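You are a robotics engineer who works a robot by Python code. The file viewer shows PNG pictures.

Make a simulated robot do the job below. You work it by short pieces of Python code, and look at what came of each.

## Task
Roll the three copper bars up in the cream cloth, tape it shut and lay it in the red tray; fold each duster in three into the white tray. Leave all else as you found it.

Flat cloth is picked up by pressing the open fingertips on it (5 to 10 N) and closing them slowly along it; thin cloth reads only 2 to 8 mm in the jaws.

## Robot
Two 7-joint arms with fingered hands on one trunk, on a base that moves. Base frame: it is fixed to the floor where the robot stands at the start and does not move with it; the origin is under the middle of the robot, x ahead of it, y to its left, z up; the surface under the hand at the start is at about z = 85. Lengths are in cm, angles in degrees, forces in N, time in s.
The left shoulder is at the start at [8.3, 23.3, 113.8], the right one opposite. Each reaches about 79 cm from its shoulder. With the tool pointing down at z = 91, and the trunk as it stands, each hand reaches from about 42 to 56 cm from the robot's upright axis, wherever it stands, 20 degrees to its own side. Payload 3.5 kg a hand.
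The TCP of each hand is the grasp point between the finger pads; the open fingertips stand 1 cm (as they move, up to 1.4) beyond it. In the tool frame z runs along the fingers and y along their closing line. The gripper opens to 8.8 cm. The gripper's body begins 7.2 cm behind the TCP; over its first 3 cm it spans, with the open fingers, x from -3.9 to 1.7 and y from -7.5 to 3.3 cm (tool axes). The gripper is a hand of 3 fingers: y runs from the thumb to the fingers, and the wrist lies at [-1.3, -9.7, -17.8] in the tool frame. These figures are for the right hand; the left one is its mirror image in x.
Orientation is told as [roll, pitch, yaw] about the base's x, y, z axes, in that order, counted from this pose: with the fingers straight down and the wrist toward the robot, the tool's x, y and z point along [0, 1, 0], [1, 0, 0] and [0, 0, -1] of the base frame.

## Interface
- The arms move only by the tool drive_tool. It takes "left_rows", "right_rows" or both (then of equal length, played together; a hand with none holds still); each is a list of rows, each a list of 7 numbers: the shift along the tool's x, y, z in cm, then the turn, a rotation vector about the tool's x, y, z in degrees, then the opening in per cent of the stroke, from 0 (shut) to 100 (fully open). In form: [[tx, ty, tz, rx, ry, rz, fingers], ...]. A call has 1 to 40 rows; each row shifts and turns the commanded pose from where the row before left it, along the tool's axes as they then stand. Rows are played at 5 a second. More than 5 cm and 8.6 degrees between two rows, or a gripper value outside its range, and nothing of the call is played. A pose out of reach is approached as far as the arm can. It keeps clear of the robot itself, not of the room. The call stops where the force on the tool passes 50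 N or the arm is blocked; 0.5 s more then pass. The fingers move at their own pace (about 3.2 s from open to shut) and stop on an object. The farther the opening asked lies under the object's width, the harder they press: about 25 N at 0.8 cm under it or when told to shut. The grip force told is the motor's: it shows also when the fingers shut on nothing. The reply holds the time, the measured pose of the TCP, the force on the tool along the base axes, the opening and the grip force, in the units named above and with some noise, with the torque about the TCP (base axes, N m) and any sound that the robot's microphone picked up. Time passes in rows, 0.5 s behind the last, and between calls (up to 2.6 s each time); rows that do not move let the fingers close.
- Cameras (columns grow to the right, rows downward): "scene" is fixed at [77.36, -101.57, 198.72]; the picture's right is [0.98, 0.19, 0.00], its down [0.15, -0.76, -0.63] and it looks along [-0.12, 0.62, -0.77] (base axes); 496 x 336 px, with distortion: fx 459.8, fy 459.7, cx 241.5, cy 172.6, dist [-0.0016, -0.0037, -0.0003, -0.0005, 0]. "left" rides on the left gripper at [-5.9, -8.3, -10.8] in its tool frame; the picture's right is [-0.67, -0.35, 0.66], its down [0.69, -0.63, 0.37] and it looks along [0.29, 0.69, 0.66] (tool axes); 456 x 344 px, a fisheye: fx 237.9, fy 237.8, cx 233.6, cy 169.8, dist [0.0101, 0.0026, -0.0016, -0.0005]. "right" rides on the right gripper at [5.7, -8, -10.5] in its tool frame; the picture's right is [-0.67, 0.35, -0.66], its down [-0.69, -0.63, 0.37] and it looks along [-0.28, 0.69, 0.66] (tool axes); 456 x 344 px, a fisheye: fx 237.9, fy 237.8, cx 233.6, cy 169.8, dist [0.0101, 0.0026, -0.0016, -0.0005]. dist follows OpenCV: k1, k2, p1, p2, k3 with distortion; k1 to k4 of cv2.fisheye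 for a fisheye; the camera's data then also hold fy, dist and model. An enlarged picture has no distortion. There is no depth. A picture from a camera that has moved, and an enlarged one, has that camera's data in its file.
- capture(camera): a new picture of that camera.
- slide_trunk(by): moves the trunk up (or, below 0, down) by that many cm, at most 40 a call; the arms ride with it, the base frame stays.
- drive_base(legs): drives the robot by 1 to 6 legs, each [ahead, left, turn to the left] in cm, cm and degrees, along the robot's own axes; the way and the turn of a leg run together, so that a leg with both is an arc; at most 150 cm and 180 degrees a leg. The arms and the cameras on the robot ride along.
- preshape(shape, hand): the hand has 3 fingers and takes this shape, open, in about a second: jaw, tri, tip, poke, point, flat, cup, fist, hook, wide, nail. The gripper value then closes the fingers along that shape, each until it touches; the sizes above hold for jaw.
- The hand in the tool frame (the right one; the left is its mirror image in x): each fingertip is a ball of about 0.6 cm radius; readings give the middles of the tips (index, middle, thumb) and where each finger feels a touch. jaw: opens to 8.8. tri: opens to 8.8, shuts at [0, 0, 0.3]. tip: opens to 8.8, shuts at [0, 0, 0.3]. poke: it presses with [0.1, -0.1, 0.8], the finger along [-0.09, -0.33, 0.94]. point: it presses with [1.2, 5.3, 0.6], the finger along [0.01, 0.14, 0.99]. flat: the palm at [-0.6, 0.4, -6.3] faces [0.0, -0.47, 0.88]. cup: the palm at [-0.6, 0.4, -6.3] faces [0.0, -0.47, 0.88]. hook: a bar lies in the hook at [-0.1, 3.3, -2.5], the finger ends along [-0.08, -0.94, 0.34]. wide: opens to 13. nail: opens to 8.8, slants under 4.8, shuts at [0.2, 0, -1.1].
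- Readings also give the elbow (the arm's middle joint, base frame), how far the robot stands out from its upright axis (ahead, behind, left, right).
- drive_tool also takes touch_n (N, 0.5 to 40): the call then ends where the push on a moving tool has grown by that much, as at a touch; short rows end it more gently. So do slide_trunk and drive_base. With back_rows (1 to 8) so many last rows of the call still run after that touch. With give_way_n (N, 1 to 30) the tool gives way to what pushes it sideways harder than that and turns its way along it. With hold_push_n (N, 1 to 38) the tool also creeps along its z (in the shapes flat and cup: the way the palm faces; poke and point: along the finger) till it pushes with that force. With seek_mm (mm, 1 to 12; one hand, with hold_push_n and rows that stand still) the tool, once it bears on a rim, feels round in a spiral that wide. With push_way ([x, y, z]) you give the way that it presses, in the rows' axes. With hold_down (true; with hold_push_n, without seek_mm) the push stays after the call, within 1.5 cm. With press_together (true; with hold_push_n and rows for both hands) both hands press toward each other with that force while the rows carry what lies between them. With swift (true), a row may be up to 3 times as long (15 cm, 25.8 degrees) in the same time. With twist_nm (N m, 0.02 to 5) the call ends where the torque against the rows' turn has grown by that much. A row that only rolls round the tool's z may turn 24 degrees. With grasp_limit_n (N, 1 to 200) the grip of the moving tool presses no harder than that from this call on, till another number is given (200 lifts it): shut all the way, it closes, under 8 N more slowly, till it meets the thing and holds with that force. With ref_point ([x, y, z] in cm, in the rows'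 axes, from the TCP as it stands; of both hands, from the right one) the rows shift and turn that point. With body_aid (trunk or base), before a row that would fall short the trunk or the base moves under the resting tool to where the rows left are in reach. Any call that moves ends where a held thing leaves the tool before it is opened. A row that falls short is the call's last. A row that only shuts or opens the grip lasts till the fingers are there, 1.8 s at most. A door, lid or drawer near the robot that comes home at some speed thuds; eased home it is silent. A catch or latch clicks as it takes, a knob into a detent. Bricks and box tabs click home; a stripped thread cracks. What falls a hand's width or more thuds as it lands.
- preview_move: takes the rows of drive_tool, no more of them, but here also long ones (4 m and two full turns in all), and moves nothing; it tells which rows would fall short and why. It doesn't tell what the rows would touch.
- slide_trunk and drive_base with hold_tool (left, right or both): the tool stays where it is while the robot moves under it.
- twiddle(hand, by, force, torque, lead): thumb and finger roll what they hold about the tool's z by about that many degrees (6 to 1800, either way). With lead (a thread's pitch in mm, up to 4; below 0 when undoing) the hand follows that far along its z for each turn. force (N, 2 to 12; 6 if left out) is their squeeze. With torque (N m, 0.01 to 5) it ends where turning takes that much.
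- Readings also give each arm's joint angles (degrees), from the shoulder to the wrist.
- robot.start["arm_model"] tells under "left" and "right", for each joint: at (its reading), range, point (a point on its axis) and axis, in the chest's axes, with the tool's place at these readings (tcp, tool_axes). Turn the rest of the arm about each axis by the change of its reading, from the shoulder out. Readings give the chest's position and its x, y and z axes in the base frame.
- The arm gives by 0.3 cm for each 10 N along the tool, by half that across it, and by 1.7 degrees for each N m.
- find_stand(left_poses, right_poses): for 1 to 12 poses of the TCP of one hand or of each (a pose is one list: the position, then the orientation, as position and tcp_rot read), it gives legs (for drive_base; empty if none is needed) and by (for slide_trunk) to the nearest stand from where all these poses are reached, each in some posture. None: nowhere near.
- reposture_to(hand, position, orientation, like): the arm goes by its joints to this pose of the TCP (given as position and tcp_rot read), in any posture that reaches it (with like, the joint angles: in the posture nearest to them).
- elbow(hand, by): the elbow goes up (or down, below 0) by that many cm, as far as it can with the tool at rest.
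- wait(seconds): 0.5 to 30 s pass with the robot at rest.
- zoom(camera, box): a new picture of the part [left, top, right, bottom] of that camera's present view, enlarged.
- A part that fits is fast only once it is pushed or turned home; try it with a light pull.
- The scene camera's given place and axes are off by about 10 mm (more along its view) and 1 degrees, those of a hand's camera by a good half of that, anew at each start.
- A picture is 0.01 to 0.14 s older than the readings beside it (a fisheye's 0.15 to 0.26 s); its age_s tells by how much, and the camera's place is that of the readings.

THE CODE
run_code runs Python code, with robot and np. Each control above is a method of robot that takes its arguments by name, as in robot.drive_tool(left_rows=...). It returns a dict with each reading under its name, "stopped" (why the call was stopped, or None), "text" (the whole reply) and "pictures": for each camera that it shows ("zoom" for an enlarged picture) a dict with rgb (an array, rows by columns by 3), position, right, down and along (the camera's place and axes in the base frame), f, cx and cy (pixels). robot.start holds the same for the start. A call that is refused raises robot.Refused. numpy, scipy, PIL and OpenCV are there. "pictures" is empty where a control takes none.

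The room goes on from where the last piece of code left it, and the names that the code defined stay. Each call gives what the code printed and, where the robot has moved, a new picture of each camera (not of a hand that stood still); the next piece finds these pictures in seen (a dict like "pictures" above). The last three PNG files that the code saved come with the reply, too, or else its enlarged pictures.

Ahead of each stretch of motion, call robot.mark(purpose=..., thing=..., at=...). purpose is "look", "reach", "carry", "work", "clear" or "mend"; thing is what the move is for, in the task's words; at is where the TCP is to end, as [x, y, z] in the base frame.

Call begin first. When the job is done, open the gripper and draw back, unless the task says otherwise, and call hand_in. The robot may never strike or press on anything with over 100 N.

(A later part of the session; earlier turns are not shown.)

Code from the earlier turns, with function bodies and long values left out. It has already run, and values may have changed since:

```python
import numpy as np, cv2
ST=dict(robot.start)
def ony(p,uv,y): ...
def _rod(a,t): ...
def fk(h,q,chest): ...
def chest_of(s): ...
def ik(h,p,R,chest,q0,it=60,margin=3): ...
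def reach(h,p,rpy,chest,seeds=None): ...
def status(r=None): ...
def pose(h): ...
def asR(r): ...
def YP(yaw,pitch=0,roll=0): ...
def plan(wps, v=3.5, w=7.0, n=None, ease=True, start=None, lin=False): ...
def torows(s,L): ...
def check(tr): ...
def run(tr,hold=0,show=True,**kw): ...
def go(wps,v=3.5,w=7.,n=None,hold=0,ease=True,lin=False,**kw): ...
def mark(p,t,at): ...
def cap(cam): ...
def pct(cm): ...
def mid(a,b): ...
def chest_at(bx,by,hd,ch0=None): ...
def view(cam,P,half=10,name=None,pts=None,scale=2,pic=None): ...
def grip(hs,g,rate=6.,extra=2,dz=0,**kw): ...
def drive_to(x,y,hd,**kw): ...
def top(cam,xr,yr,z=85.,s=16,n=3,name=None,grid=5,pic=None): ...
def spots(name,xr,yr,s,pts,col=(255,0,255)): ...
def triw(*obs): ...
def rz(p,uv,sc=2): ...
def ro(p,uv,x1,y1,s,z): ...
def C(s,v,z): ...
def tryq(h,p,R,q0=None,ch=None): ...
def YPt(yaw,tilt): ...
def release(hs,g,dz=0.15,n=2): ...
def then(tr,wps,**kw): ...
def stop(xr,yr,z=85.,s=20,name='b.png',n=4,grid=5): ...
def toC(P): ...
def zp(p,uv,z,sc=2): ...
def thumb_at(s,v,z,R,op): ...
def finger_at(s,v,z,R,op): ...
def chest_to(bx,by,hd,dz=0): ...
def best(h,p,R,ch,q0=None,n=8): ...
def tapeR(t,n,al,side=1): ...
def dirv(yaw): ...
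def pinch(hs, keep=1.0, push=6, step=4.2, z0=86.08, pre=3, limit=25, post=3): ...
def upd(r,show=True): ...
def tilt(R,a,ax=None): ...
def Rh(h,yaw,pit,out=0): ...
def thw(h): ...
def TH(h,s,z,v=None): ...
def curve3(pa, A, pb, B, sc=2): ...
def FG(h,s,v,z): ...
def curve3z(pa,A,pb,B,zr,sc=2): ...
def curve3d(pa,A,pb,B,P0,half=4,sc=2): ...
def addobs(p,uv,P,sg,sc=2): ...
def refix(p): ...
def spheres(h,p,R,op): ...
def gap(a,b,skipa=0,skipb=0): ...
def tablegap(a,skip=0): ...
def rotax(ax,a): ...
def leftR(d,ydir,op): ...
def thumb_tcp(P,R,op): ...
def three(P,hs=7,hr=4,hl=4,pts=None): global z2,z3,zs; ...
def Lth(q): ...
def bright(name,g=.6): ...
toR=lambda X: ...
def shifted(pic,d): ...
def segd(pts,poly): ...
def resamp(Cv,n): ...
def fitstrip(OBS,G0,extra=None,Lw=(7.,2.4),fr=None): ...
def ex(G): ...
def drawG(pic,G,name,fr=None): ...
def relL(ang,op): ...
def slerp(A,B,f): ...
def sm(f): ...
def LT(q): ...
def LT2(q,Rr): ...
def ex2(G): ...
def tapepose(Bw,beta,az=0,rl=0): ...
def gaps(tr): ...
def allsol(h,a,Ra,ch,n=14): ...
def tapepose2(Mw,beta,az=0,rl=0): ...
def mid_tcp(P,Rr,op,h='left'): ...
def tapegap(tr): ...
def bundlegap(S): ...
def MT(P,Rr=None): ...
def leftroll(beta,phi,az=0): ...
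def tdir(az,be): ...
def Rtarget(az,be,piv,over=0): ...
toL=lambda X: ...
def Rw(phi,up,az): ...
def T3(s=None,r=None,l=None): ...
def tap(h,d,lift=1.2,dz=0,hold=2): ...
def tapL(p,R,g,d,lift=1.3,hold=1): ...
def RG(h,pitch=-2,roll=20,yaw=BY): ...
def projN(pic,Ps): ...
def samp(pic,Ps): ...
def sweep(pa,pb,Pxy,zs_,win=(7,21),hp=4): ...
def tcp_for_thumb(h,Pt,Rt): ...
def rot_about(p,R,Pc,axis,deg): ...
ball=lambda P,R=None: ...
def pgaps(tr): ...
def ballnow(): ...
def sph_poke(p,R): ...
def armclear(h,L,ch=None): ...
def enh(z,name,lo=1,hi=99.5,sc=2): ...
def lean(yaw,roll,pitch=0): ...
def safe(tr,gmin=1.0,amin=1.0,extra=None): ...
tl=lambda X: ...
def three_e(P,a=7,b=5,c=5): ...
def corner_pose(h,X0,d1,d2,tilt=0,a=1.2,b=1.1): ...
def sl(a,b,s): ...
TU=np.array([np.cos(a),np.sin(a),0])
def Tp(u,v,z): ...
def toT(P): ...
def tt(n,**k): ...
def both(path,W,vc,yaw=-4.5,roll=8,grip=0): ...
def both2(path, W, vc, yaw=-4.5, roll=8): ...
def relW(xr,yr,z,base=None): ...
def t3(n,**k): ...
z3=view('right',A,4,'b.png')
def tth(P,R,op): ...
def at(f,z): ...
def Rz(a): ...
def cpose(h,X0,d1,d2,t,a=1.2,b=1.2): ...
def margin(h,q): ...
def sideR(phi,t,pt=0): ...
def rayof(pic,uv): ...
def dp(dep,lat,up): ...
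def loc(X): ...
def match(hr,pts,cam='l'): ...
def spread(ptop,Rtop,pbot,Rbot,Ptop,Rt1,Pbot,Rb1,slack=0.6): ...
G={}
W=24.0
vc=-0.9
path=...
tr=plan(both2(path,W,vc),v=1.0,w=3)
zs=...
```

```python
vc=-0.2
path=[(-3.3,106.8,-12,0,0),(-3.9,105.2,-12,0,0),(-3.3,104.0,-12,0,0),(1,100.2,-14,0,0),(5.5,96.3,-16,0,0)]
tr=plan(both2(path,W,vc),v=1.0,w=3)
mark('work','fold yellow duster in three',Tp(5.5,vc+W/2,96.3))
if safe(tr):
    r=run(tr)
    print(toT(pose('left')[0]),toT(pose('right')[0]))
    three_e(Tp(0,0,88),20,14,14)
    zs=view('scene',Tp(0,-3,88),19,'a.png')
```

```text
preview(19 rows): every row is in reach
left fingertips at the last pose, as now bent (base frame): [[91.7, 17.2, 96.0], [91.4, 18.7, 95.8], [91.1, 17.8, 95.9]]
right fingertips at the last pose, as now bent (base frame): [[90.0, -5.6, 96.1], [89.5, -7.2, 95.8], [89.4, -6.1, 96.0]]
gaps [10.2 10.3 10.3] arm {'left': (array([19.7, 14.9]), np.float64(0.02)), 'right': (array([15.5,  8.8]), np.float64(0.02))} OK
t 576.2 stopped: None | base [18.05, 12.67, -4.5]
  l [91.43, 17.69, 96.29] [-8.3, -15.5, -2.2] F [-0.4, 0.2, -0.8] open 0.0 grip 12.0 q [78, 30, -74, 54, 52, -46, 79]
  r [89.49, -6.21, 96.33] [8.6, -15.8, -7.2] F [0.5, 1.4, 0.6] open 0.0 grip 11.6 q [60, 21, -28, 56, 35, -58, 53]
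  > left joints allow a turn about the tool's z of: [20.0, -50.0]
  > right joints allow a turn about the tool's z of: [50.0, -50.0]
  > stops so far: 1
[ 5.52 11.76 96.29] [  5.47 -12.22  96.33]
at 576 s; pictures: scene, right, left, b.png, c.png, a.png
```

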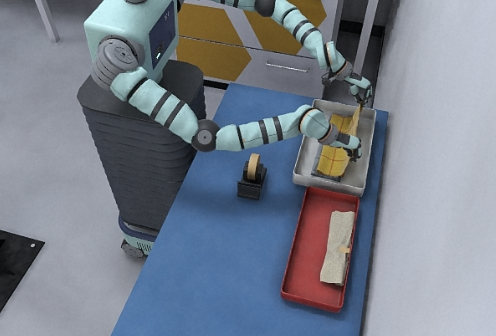

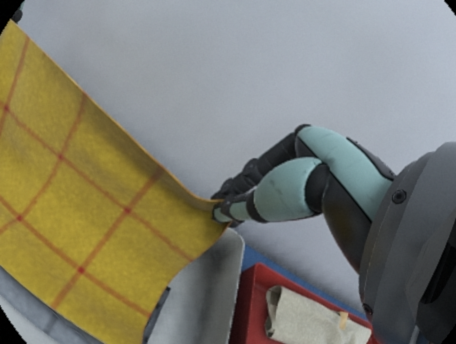

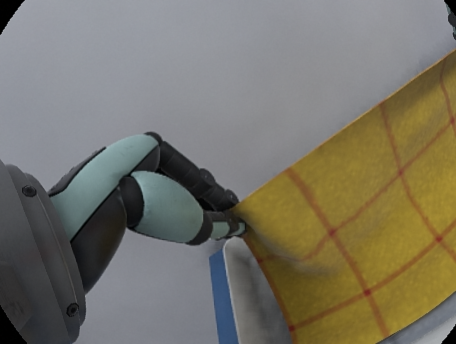

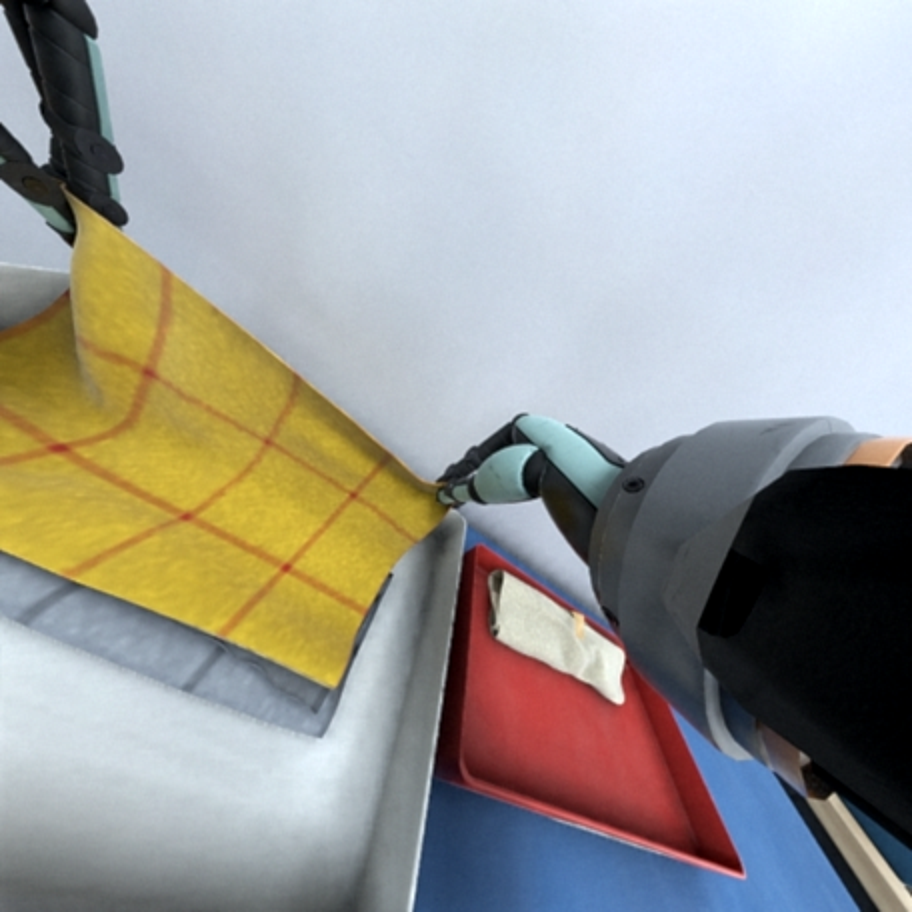

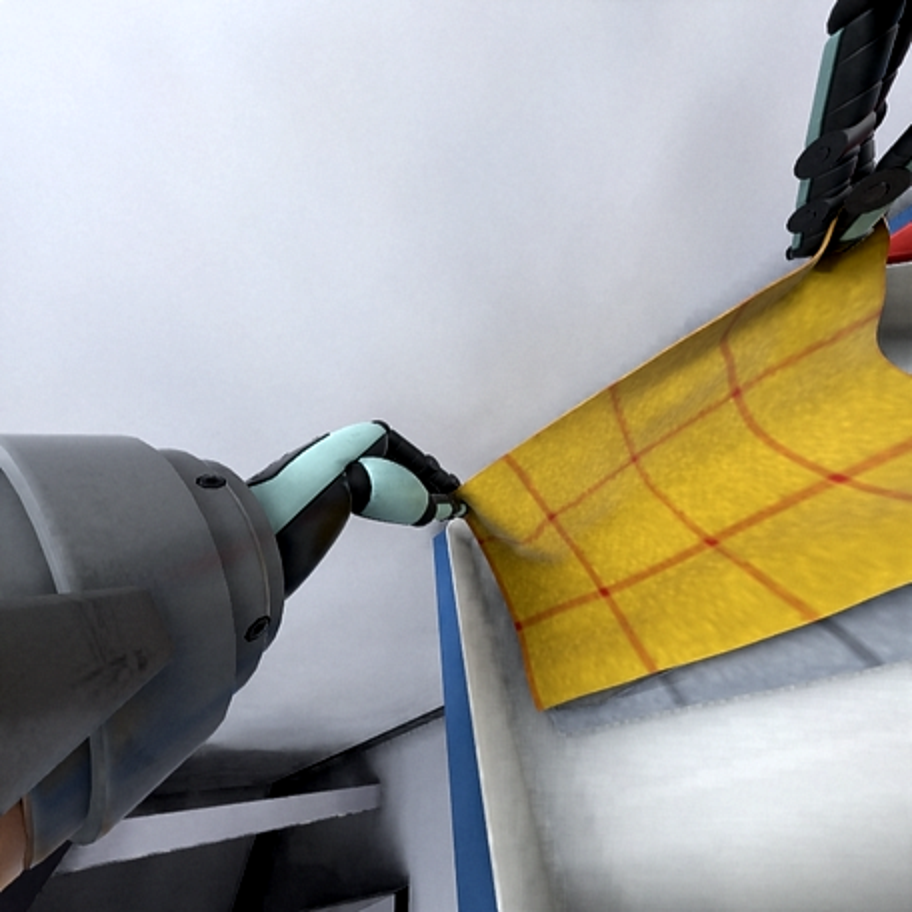

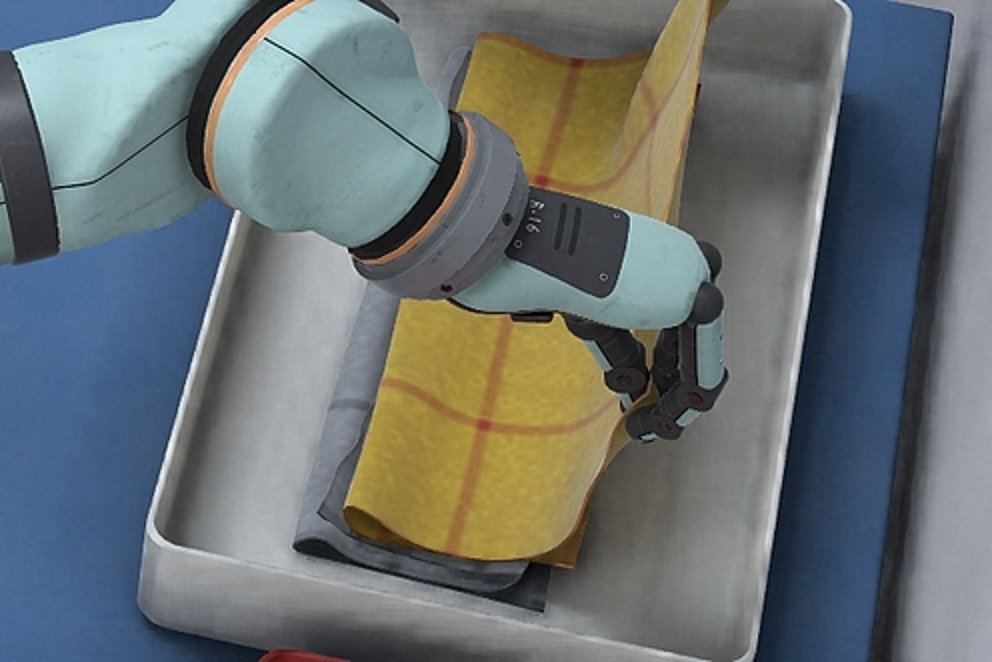

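```python
for uv,z in [((573,568),86.6),((343,515),87.2),((476,38),87.5),((384,382),87.6),((698,85),86.3)]: print(uv,np.round(toT(zp(zs,uv,z)),1))
tt('g11',r=(149,372),l=(552,515)); tt('g12',r=(268,441),l=(633,458)); tt('g13',r=(354,495),l=(735,392))
tt('g21',r=(61,448),l=(604,591)); tt('g22',r=(186,517),l=(711,541)); tt('g23',r=(286,568),l=(837,478))
tt('f2',r=(66,576),l=(816,618));
```

```text
(573, 568) [  4.4 -12.6  86.6]
(343, 515) [ -4.3 -12.9  87.2]
(476, 38) [-3.6 13.7 87.5]
(384, 382) [-3.9 -6.3 87.6]
(698, 85) [ 5.6 14.7 86.3]
g11 [ 4.   7.  91.2] [0.01 0.01]
g12 [ 4.8  0.1 90.8] [0.01 0.01]
g13 [ 5.  -6.9 90.7] [0.01 0.01]
g21 [ 0.4  7.4 86.3] [0.03 0.03]
g22 [ 0.2  0.3 86.4] [0.01 0.01]
g23 [ 0.1 -6.4 86.5] [0.02 0.02]
f2 [-4.   0.6 87.1] [0.03 0.03]
at 576 s; pictures: none, as the robot has not moved
```

```python
path=[(5.5,95.2,-16,0.1,0),(3.0,92.6,-15,0.2,0),(0.2,90.0,-14,0.2,0),(-1.8,88.4,-13,0.15,0)]
tr=plan(both2(path,W,vc+0.2),v=0.9,w=3)
mark('work','fold yellow duster in three',Tp(-1.8,vc+W/2,88.4))
if safe(tr,gmin=0.5):
    r=run(tr)
    print(toT(pose('left')[0]),toT(pose('right')[0]),ST['right_elbow'])
    three_e(Tp(-1,0,87),20,14,14)
    zs=view('scene',Tp(0,-3,88),19,'a.png')
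```

```text
preview(15 rows): every row is in reach
left fingertips at the last pose, as now bent (base frame): [[84.6, 18.0, 88.1], [84.3, 19.5, 87.9], [84.0, 18.6, 88.0]]
right fingertips at the last pose, as now bent (base frame): [[82.7, -4.8, 88.1], [82.1, -6.5, 87.8], [82.0, -5.4, 88.0]]
gaps [10.2  2.4  2.4] arm {'left': (array([12.5,  7.9]), np.float64(0.02)), 'right': (array([11.1,  2.4]), np.float64(0.01))} OK
t 580.2 stopped: None | base [18.05, 12.67, -4.5]
  l [84.3, 18.54, 88.38] [-8.3, -13.1, -2.7] F [-0.1, -0.7, -0.4] open 0.0 grip 11.8 q [66, 35, -74, 71, 38, -52, 95]
  r [82.26, -5.43, 88.38] [8.0, -12.9, -6.1] F [1.0, 1.0, 0.3] open 0.0 grip 12.1 q [45, 22, -30, 73, 30, -62, 60]
  > left joints allow a turn about the tool's z of: [80.0, -80.0]
  > right joints allow a turn about the tool's z of: [80.0, -80.0]
  > stops so far: 1
[-1.65 12.05 88.38] [ -1.8  -12.01  88.38] [42.1, -19.5, 101.9]
at 580 s; pictures: scene, right, left, b.png, c.png, a.png
```

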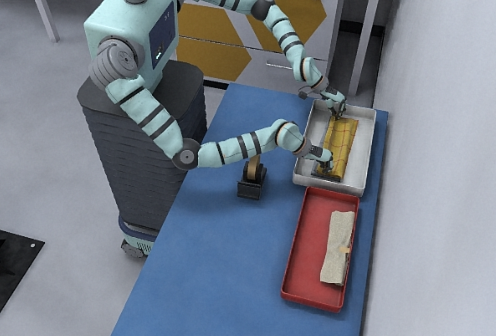

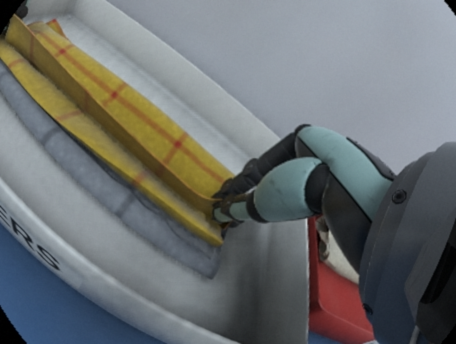

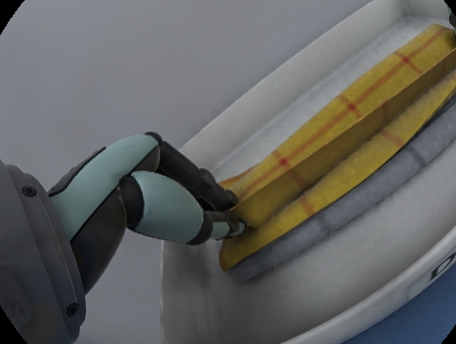

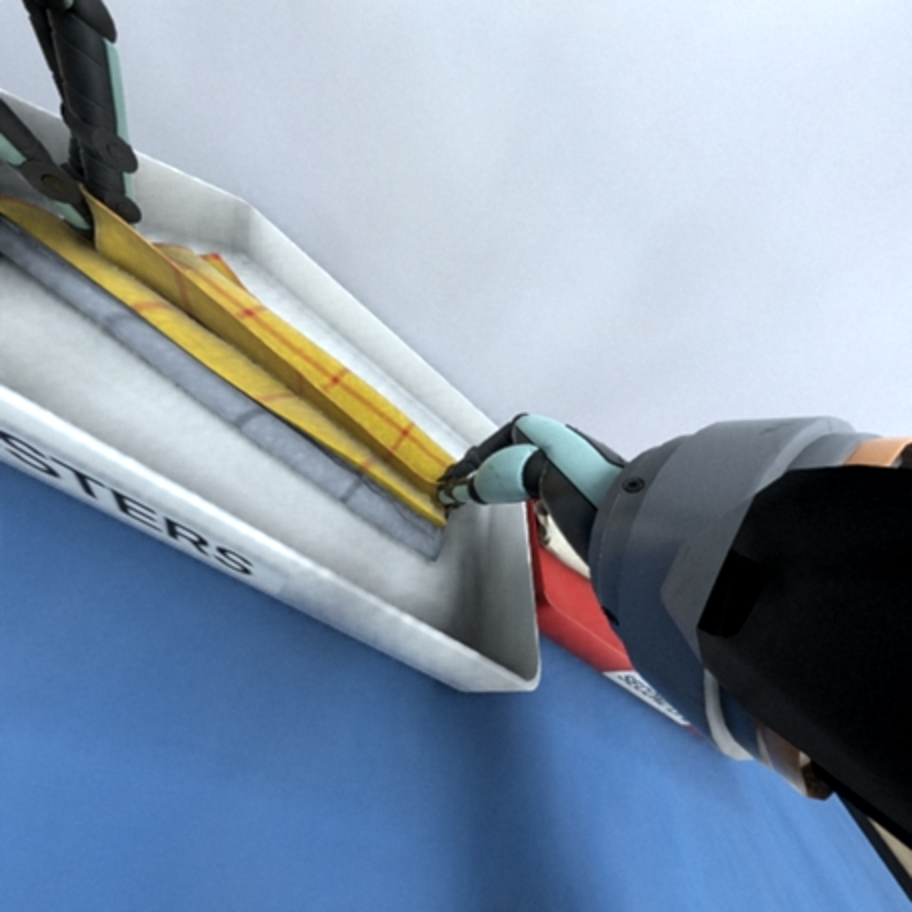

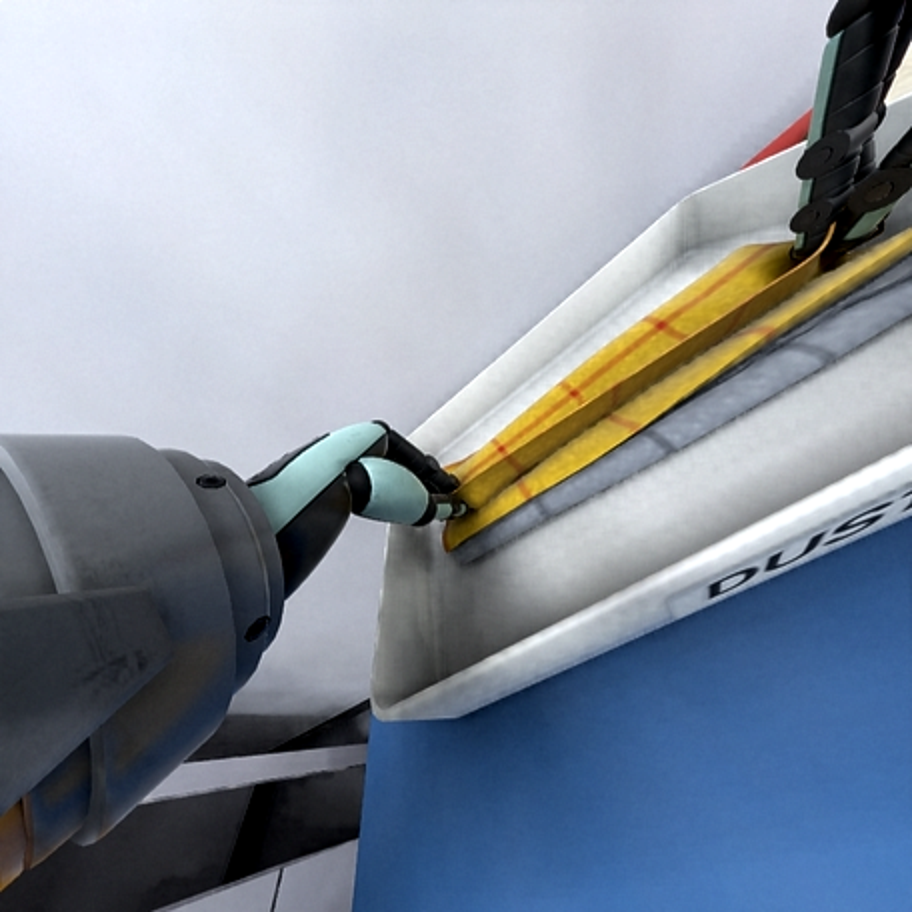

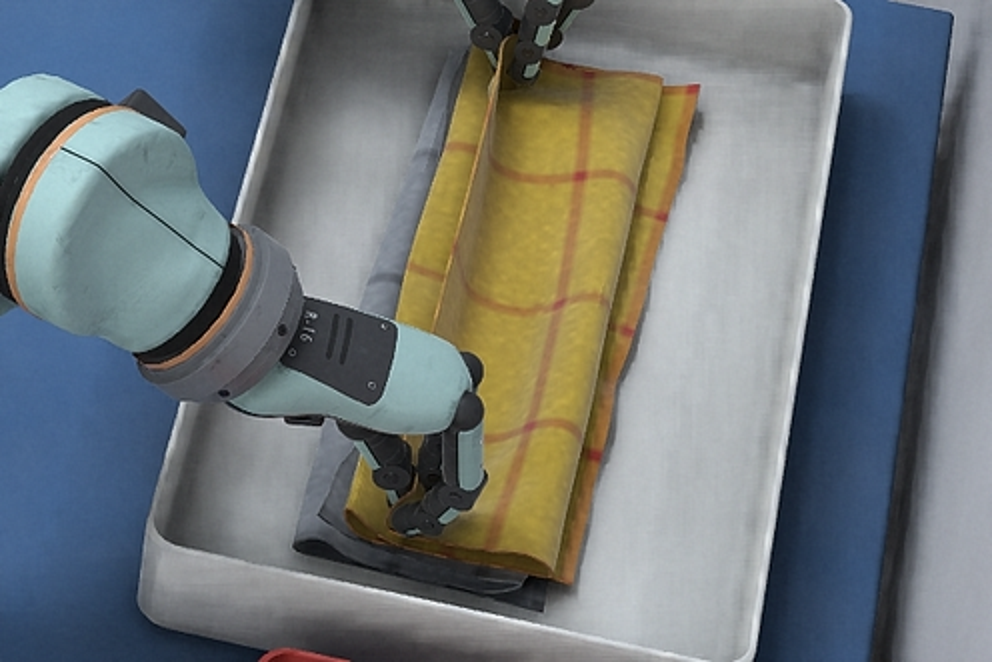

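```python
t0_=plan(both2([(-1.25,88.6,-14,0.15,0)],W,vc+0.2),v=0.4,w=2)
path=[(-1.5,88.8,-14,0.15,0,0.9),(-2.1,89.1,-14,0.15,0,1.9),(-2.9,89.5,-13,0.15,0,3.0)]
wp=both2(path,W,vc+0.2)
t1=plan(wp,v=0.35,w=2,ease=False,start={h:t0_[h][-1] for h in wp})
tr={h:t0_[h]+t1[h] for h in wp}
print([round(q[2],1) for q in tr['left']])
mark('clear','yellow duster',Tp(-2.9,vc+W/2,89.5))
if safe(tr,gmin=.5):
    r=run(tr,hold=2)
    three_e(Tp(-1,0,87),20,14,14)
    zs=view('scene',Tp(0,-3,88),19,'a.png')
```

```text
[np.float64(0.0), np.float64(0.0), np.float64(6.9), np.float64(13.3), np.float64(19.2), np.float64(24.4), np.float64(29.3), np.float64(34.1)]
preview(8 rows): every row is in reach
left fingertips at the last pose, as now bent (base frame): [[83.4, 18.0, 89.2], [83.2, 19.6, 89.0], [82.9, 18.7, 89.1]]
right fingertips at the last pose, as now bent (base frame): [[81.4, -4.7, 89.2], [80.9, -6.4, 88.9], [80.8, -5.3, 89.1]]
gaps [10.4  2.5  2.5] arm {'left': (array([12.5,  7.8]), np.float64(0.01)), 'right': (array([10.8,  2.4]), np.float64(0.01))} OK
t 582.6 stopped: None | base [18.05, 12.67, -4.5]
  l [83.14, 18.59, 89.52] [-8.3, -13.0, -2.6] F [-1.0, 0.4, -0.4] open 2.8 grip 0.1 q [66, 37, -73, 77, 39, -56, 97]
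  r [80.97, -5.36, 89.5] [8.1, -13.1, -6.1] F [1.1, 2.1, -1.6] open 3.14 grip 0.0 q [43, 23, -29, 79, 31, -66, 61]
  > left joints allow a turn about the tool's z of: [40.0, -80.0]
  > right joints allow a turn about the tool's z of: [90.0, -90.0]
  > stops so far: 1
at 583 s; pictures: scene, right, left, b.png, c.png, a.png
```

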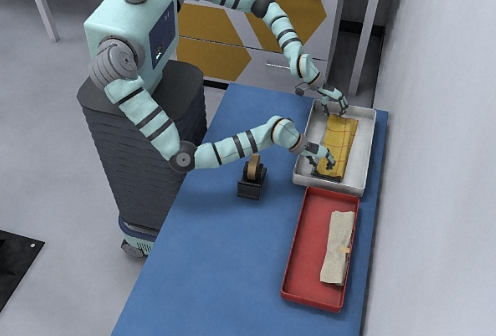

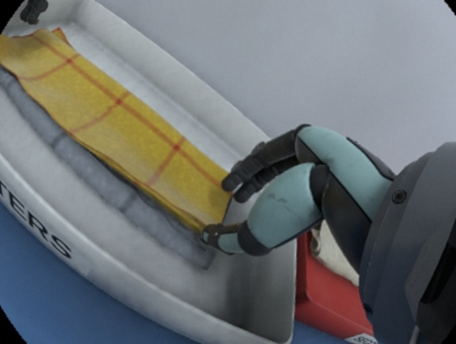

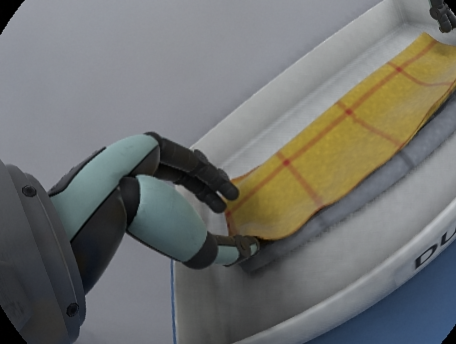

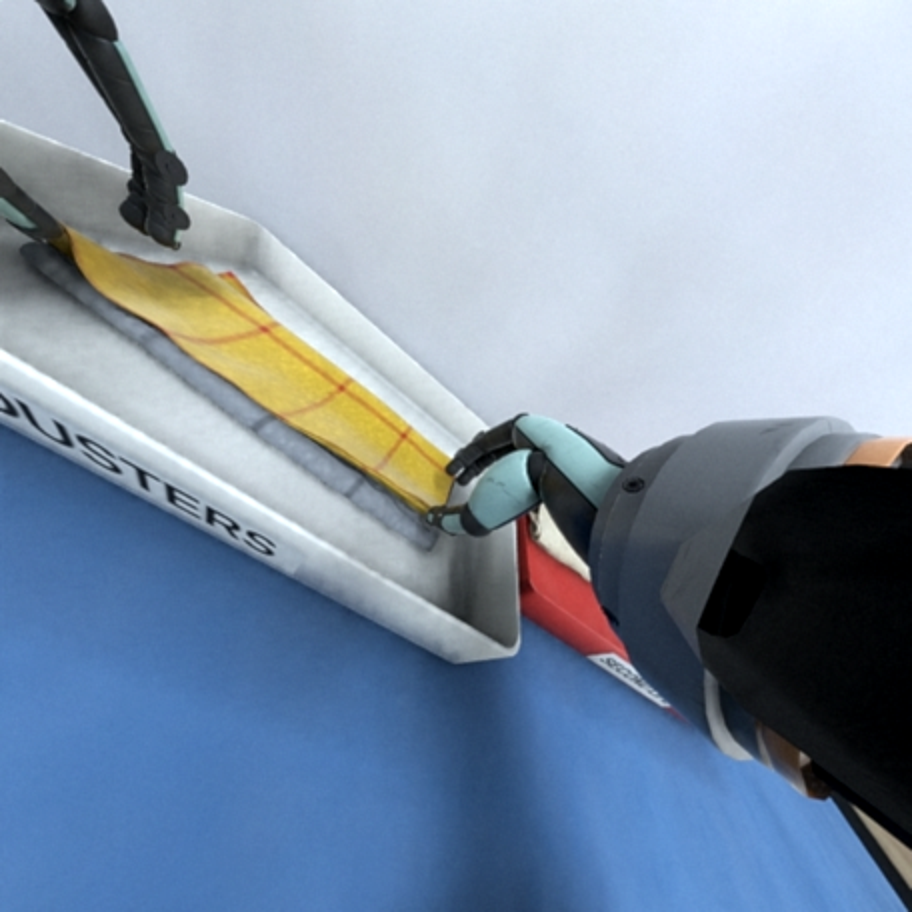

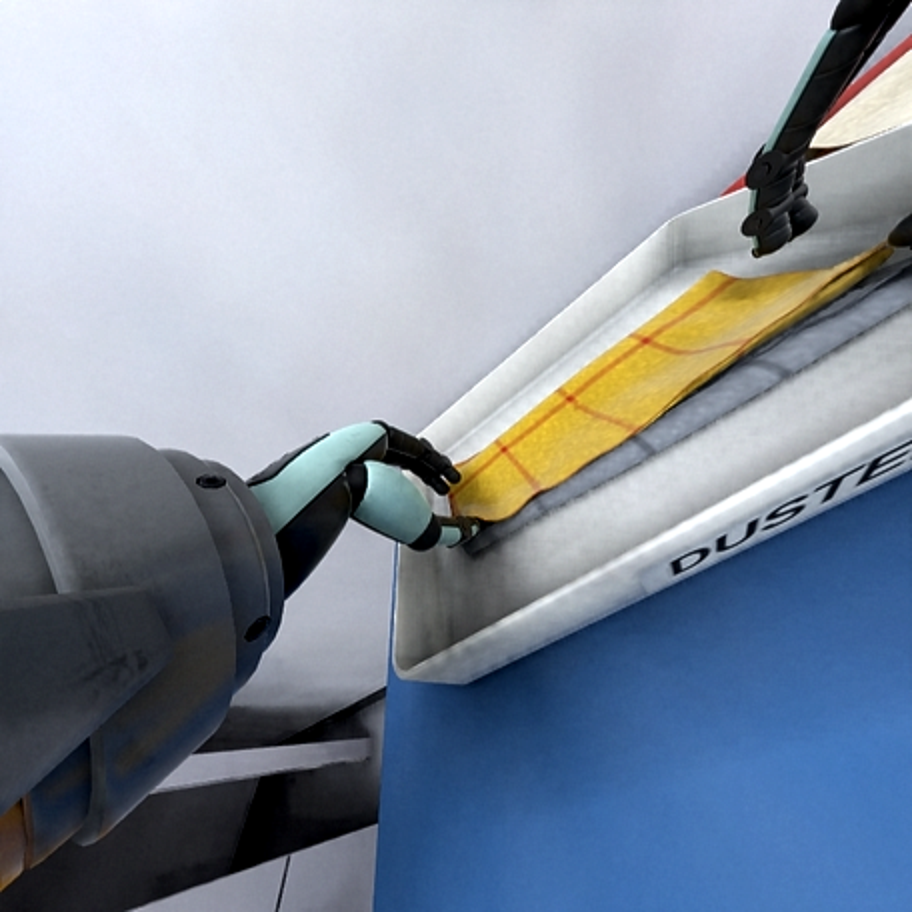

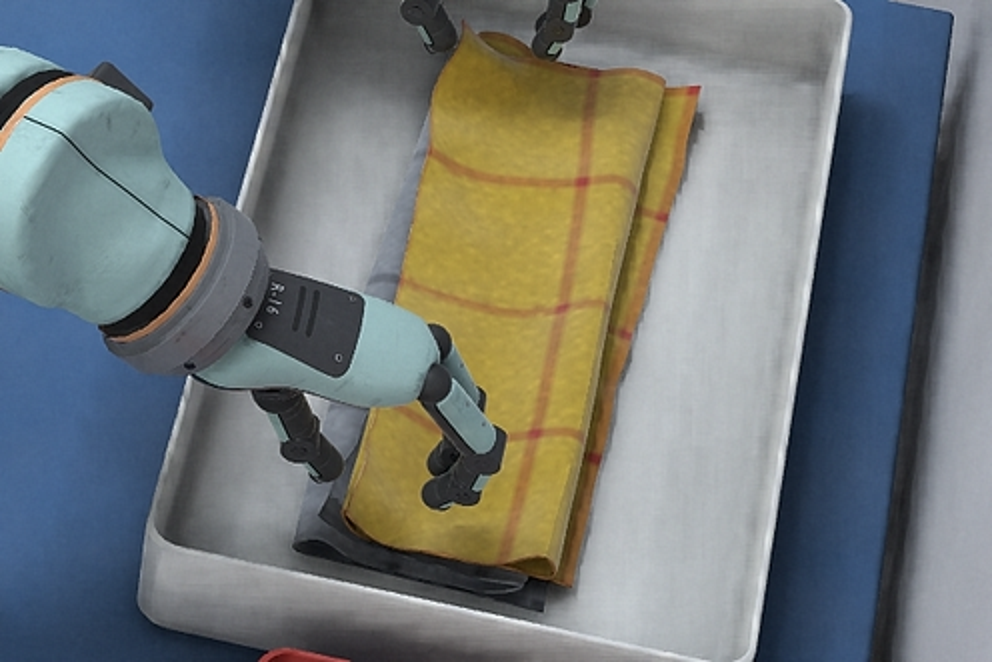

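```python
p,R=pose('right'); pl,Rl=pose('left')
PR=relW(54,-17,105); PL=relW(54,9,107)
wr=[(p-1.3*TU+[0,0,1.0],R,pct(3.3)),(p-2.2*TU+[0,0,5.5],R,pct(3.4)),(PR,lean(-4.5,8,-12),pct(4.0))]
wl=[(pl-1.3*TU+[0,0,1.0],Rl,pct(3.3)),(pl-2.2*TU+[0,0,5.5],Rl,pct(3.4)),(PL,lean(-14,-8,-12),pct(2.8))]
tr=plan({'right':wr,'left':wl},v=1.7,w=4)
mark('clear','yellow duster',PR)
if safe(tr,gmin=.5):
    r=run(tr)
    three_e(Tp(0,0,87),19,14,14)
    stop((72,98),(-14,28),z=87.2,s=22,name='a.png')
```

```text
preview(14 rows): every row is in reach
left fingertips at the last pose, as now bent (base frame): [[74.7, 16.5, 107.2], [75.0, 17.8, 107.0], [70.7, 17.9, 106.3]]
right fingertips at the last pose, as now bent (base frame): [[72.8, -8.2, 105.2], [72.6, -9.6, 105.0], [68.5, -8.4, 104.4]]
gaps [10.5  3.5  3.5] arm {'right': (array([10.3,  3.2]), np.float64(0.01)), 'left': (array([14. ,  9.6]), np.float64(0.01))} OK
t 585.9 stopped: None | base [18.05, 12.67, -4.5]
  l [72.71, 17.38, 107.07] [-7.9, -11.7, -12.4] F [0.9, 1.2, -2.0] open 2.79 grip 0.1 q [79, 56, -68, 113, 66, -78, 100]
  r [70.63, -8.58, 105.02] [8.1, -11.7, -6.2] F [0.8, -0.5, 0.0] open 4.0 grip 0.1 q [40, 31, -15, 116, 59, -111, 77]
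  > left joints allow a turn about the tool's z of: [160.0, -60.0]
  > right joints allow a turn about the tool's z of: [70.0, -300.0]
  > stops so far: 1
at 586 s; pictures: scene, right, left, b.png, c.png, a.png
```

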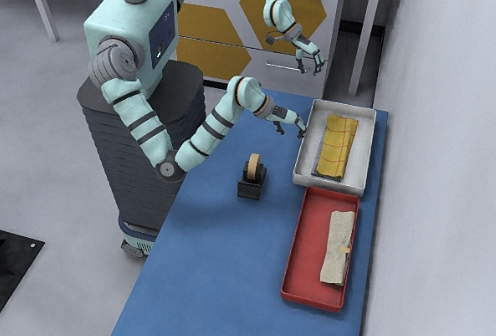

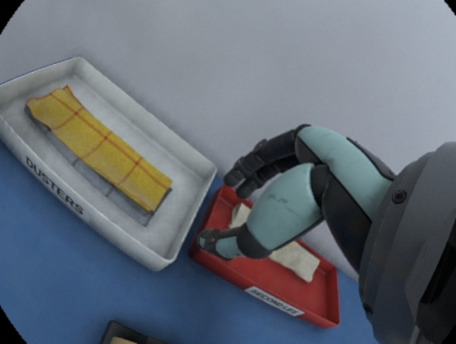

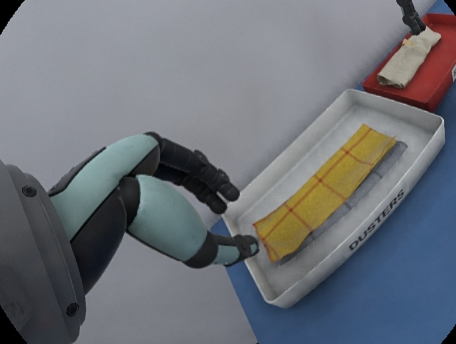

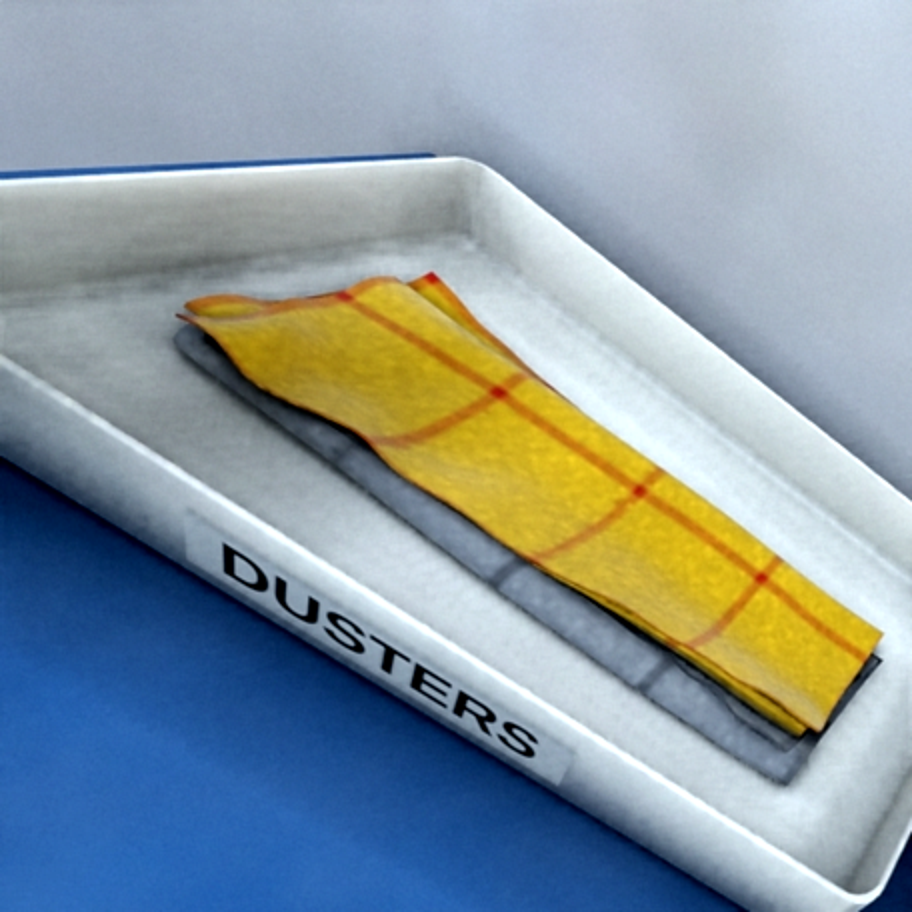

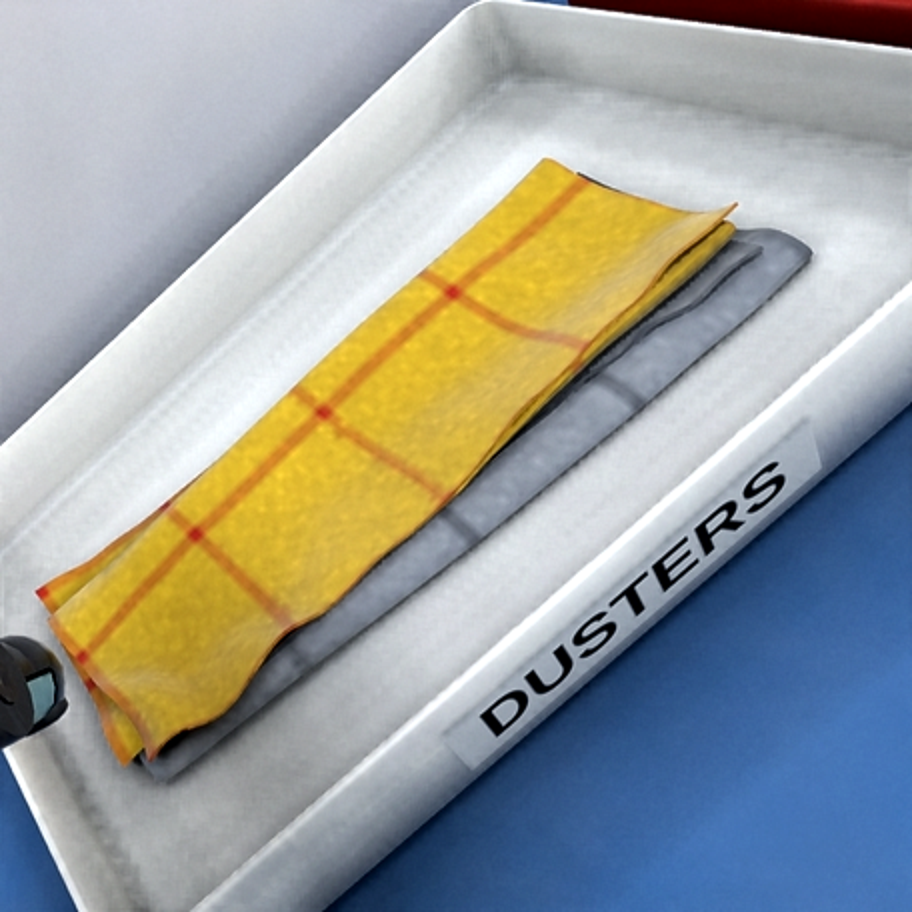

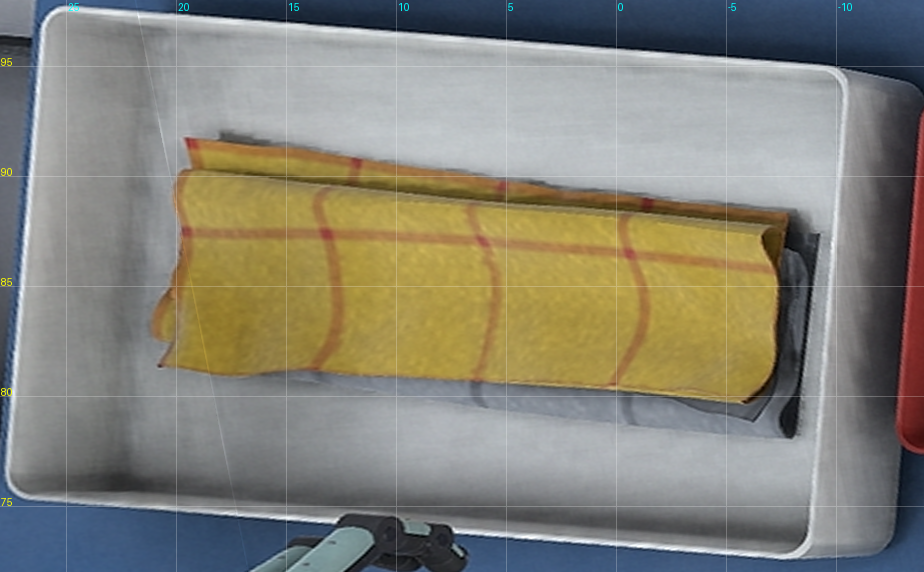

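```python
mark('reach','green duster',[46.6,-84,105])
r=drive_to(-6,-63,-4.3)
three_e(np.array([50,-84,86]),16,15,15)
print(ST['stands out'],ST['right_elbow'])
```

```text
t 590.3 stopped: None | base [-5.86, -62.17, -4.8]
  l [48.17, -58.08, 107.01] [-8.2, -11.6, -12.7] F [1.1, -0.2, -1.1] open 2.79 grip 0.1 q [79, 56, -68, 113, 67, -78, 100]
  r [45.98, -84.03, 105.03] [8.1, -11.7, -6.5] F [-0.4, 0.0, -1.1] open 4.0 grip 0.1 q [40, 31, -15, 116, 60, -111, 77]
  > stops so far: 1
[59.0, 26.0, 47.0, 43.0] [14.7, -100.3, 102.4]
at 590 s; pictures: scene, right, left, a.png, b.png, c.png
```

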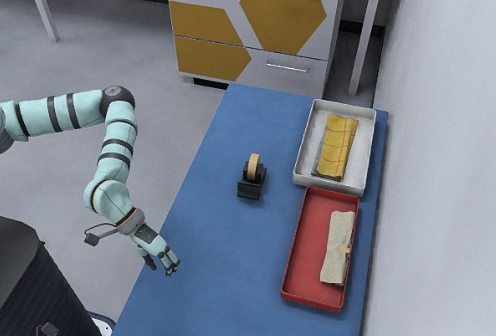

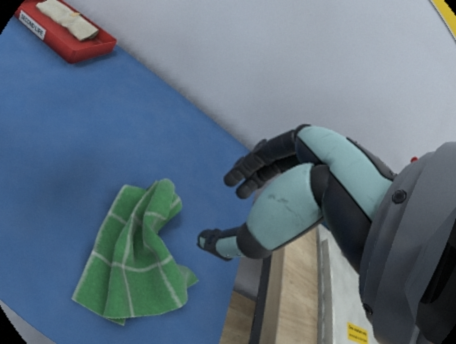

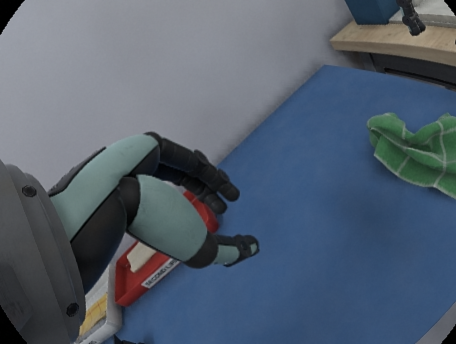

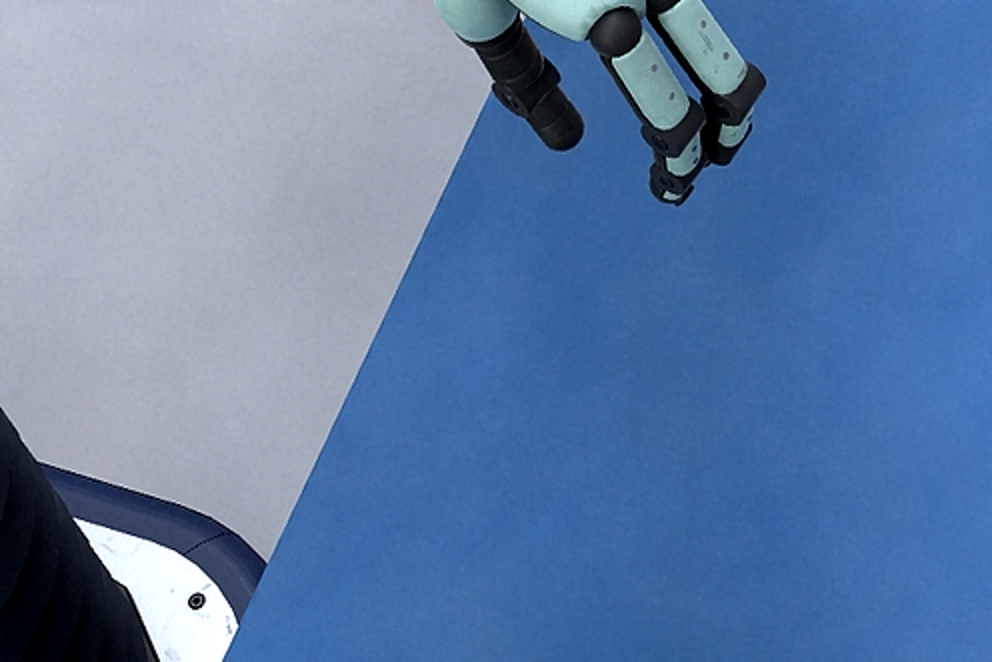

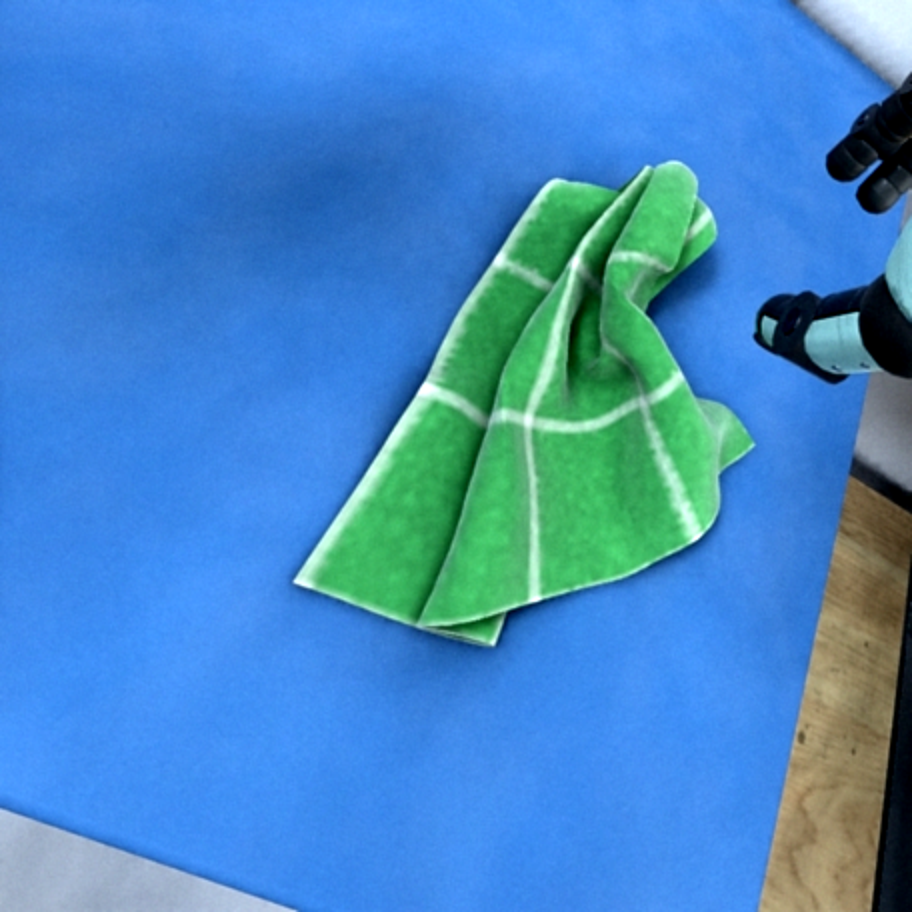

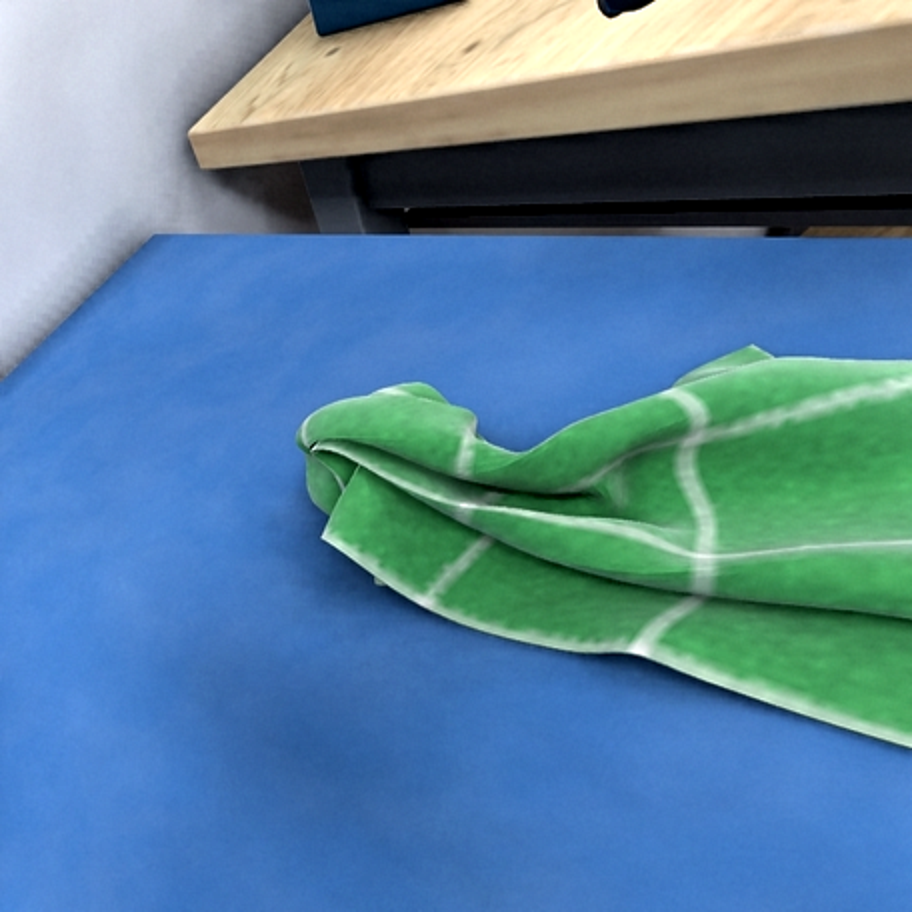

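```python
E=t3('right corner',r=(754,446),l=(752,345))
t3('hem line1',r=(428,385),l=(638,654)); t3('hem line2',r=(498,260),l=(425,606)); t3('hem fold',r=(555,179),l=(323,537))
t3('g',r=(529,420),l=(703,556)); t3('g2',r=(643,402),l=(692,437))
print('corner flat',zp(z3,(294,582),85.2),zp(z3,(294,582),86),zp(z3,(294,582),87))
print('fold',zp(z3,(494,645),85.4),zp(z3,(420,626),86))
print('edge',zp(z3,(0,809),85),zp(z3,(298,911),85),'right edge',zp(z3,(762,905),85),zp(z3,(865,390),85))
z3=view('right',np.array([41.5,-80,85.5]),5,'b.png')
z3b=view('right',E,4,'a.png'); z2=view('left',E,5,'c.png')
```

```text
right corner [ 50.22 -93.04  85.11] [0.01 0.01]
hem line1 [ 45.88 -77.83  85.87] [0.13 0.13]
hem line2 [ 52.25 -76.92  85.51] [0.06 0.06]
hem fold [ 55.87 -76.78  88.5 ] [0.06 0.06]
g [ 46.22 -81.95  86.34] [0.03 0.03]
g2 [ 48.39 -85.79  87.72] [0.02 0.02]
corner flat [ 39.44 -78.22  85.2 ] [ 39.32 -78.22  86.  ] [ 39.17 -78.23  87.  ]
fold [ 39.56 -85.01  85.4 ] [ 39.31 -82.33  86.  ]
edge [ 33.97 -75.83  85.  ] [ 33.38 -83.44  85.  ] right edge [ 35.43 -98.35  85.  ] [ 56.79 -99.79  85.  ]
at 590 s; pictures: b.png, a.png, c.png
```

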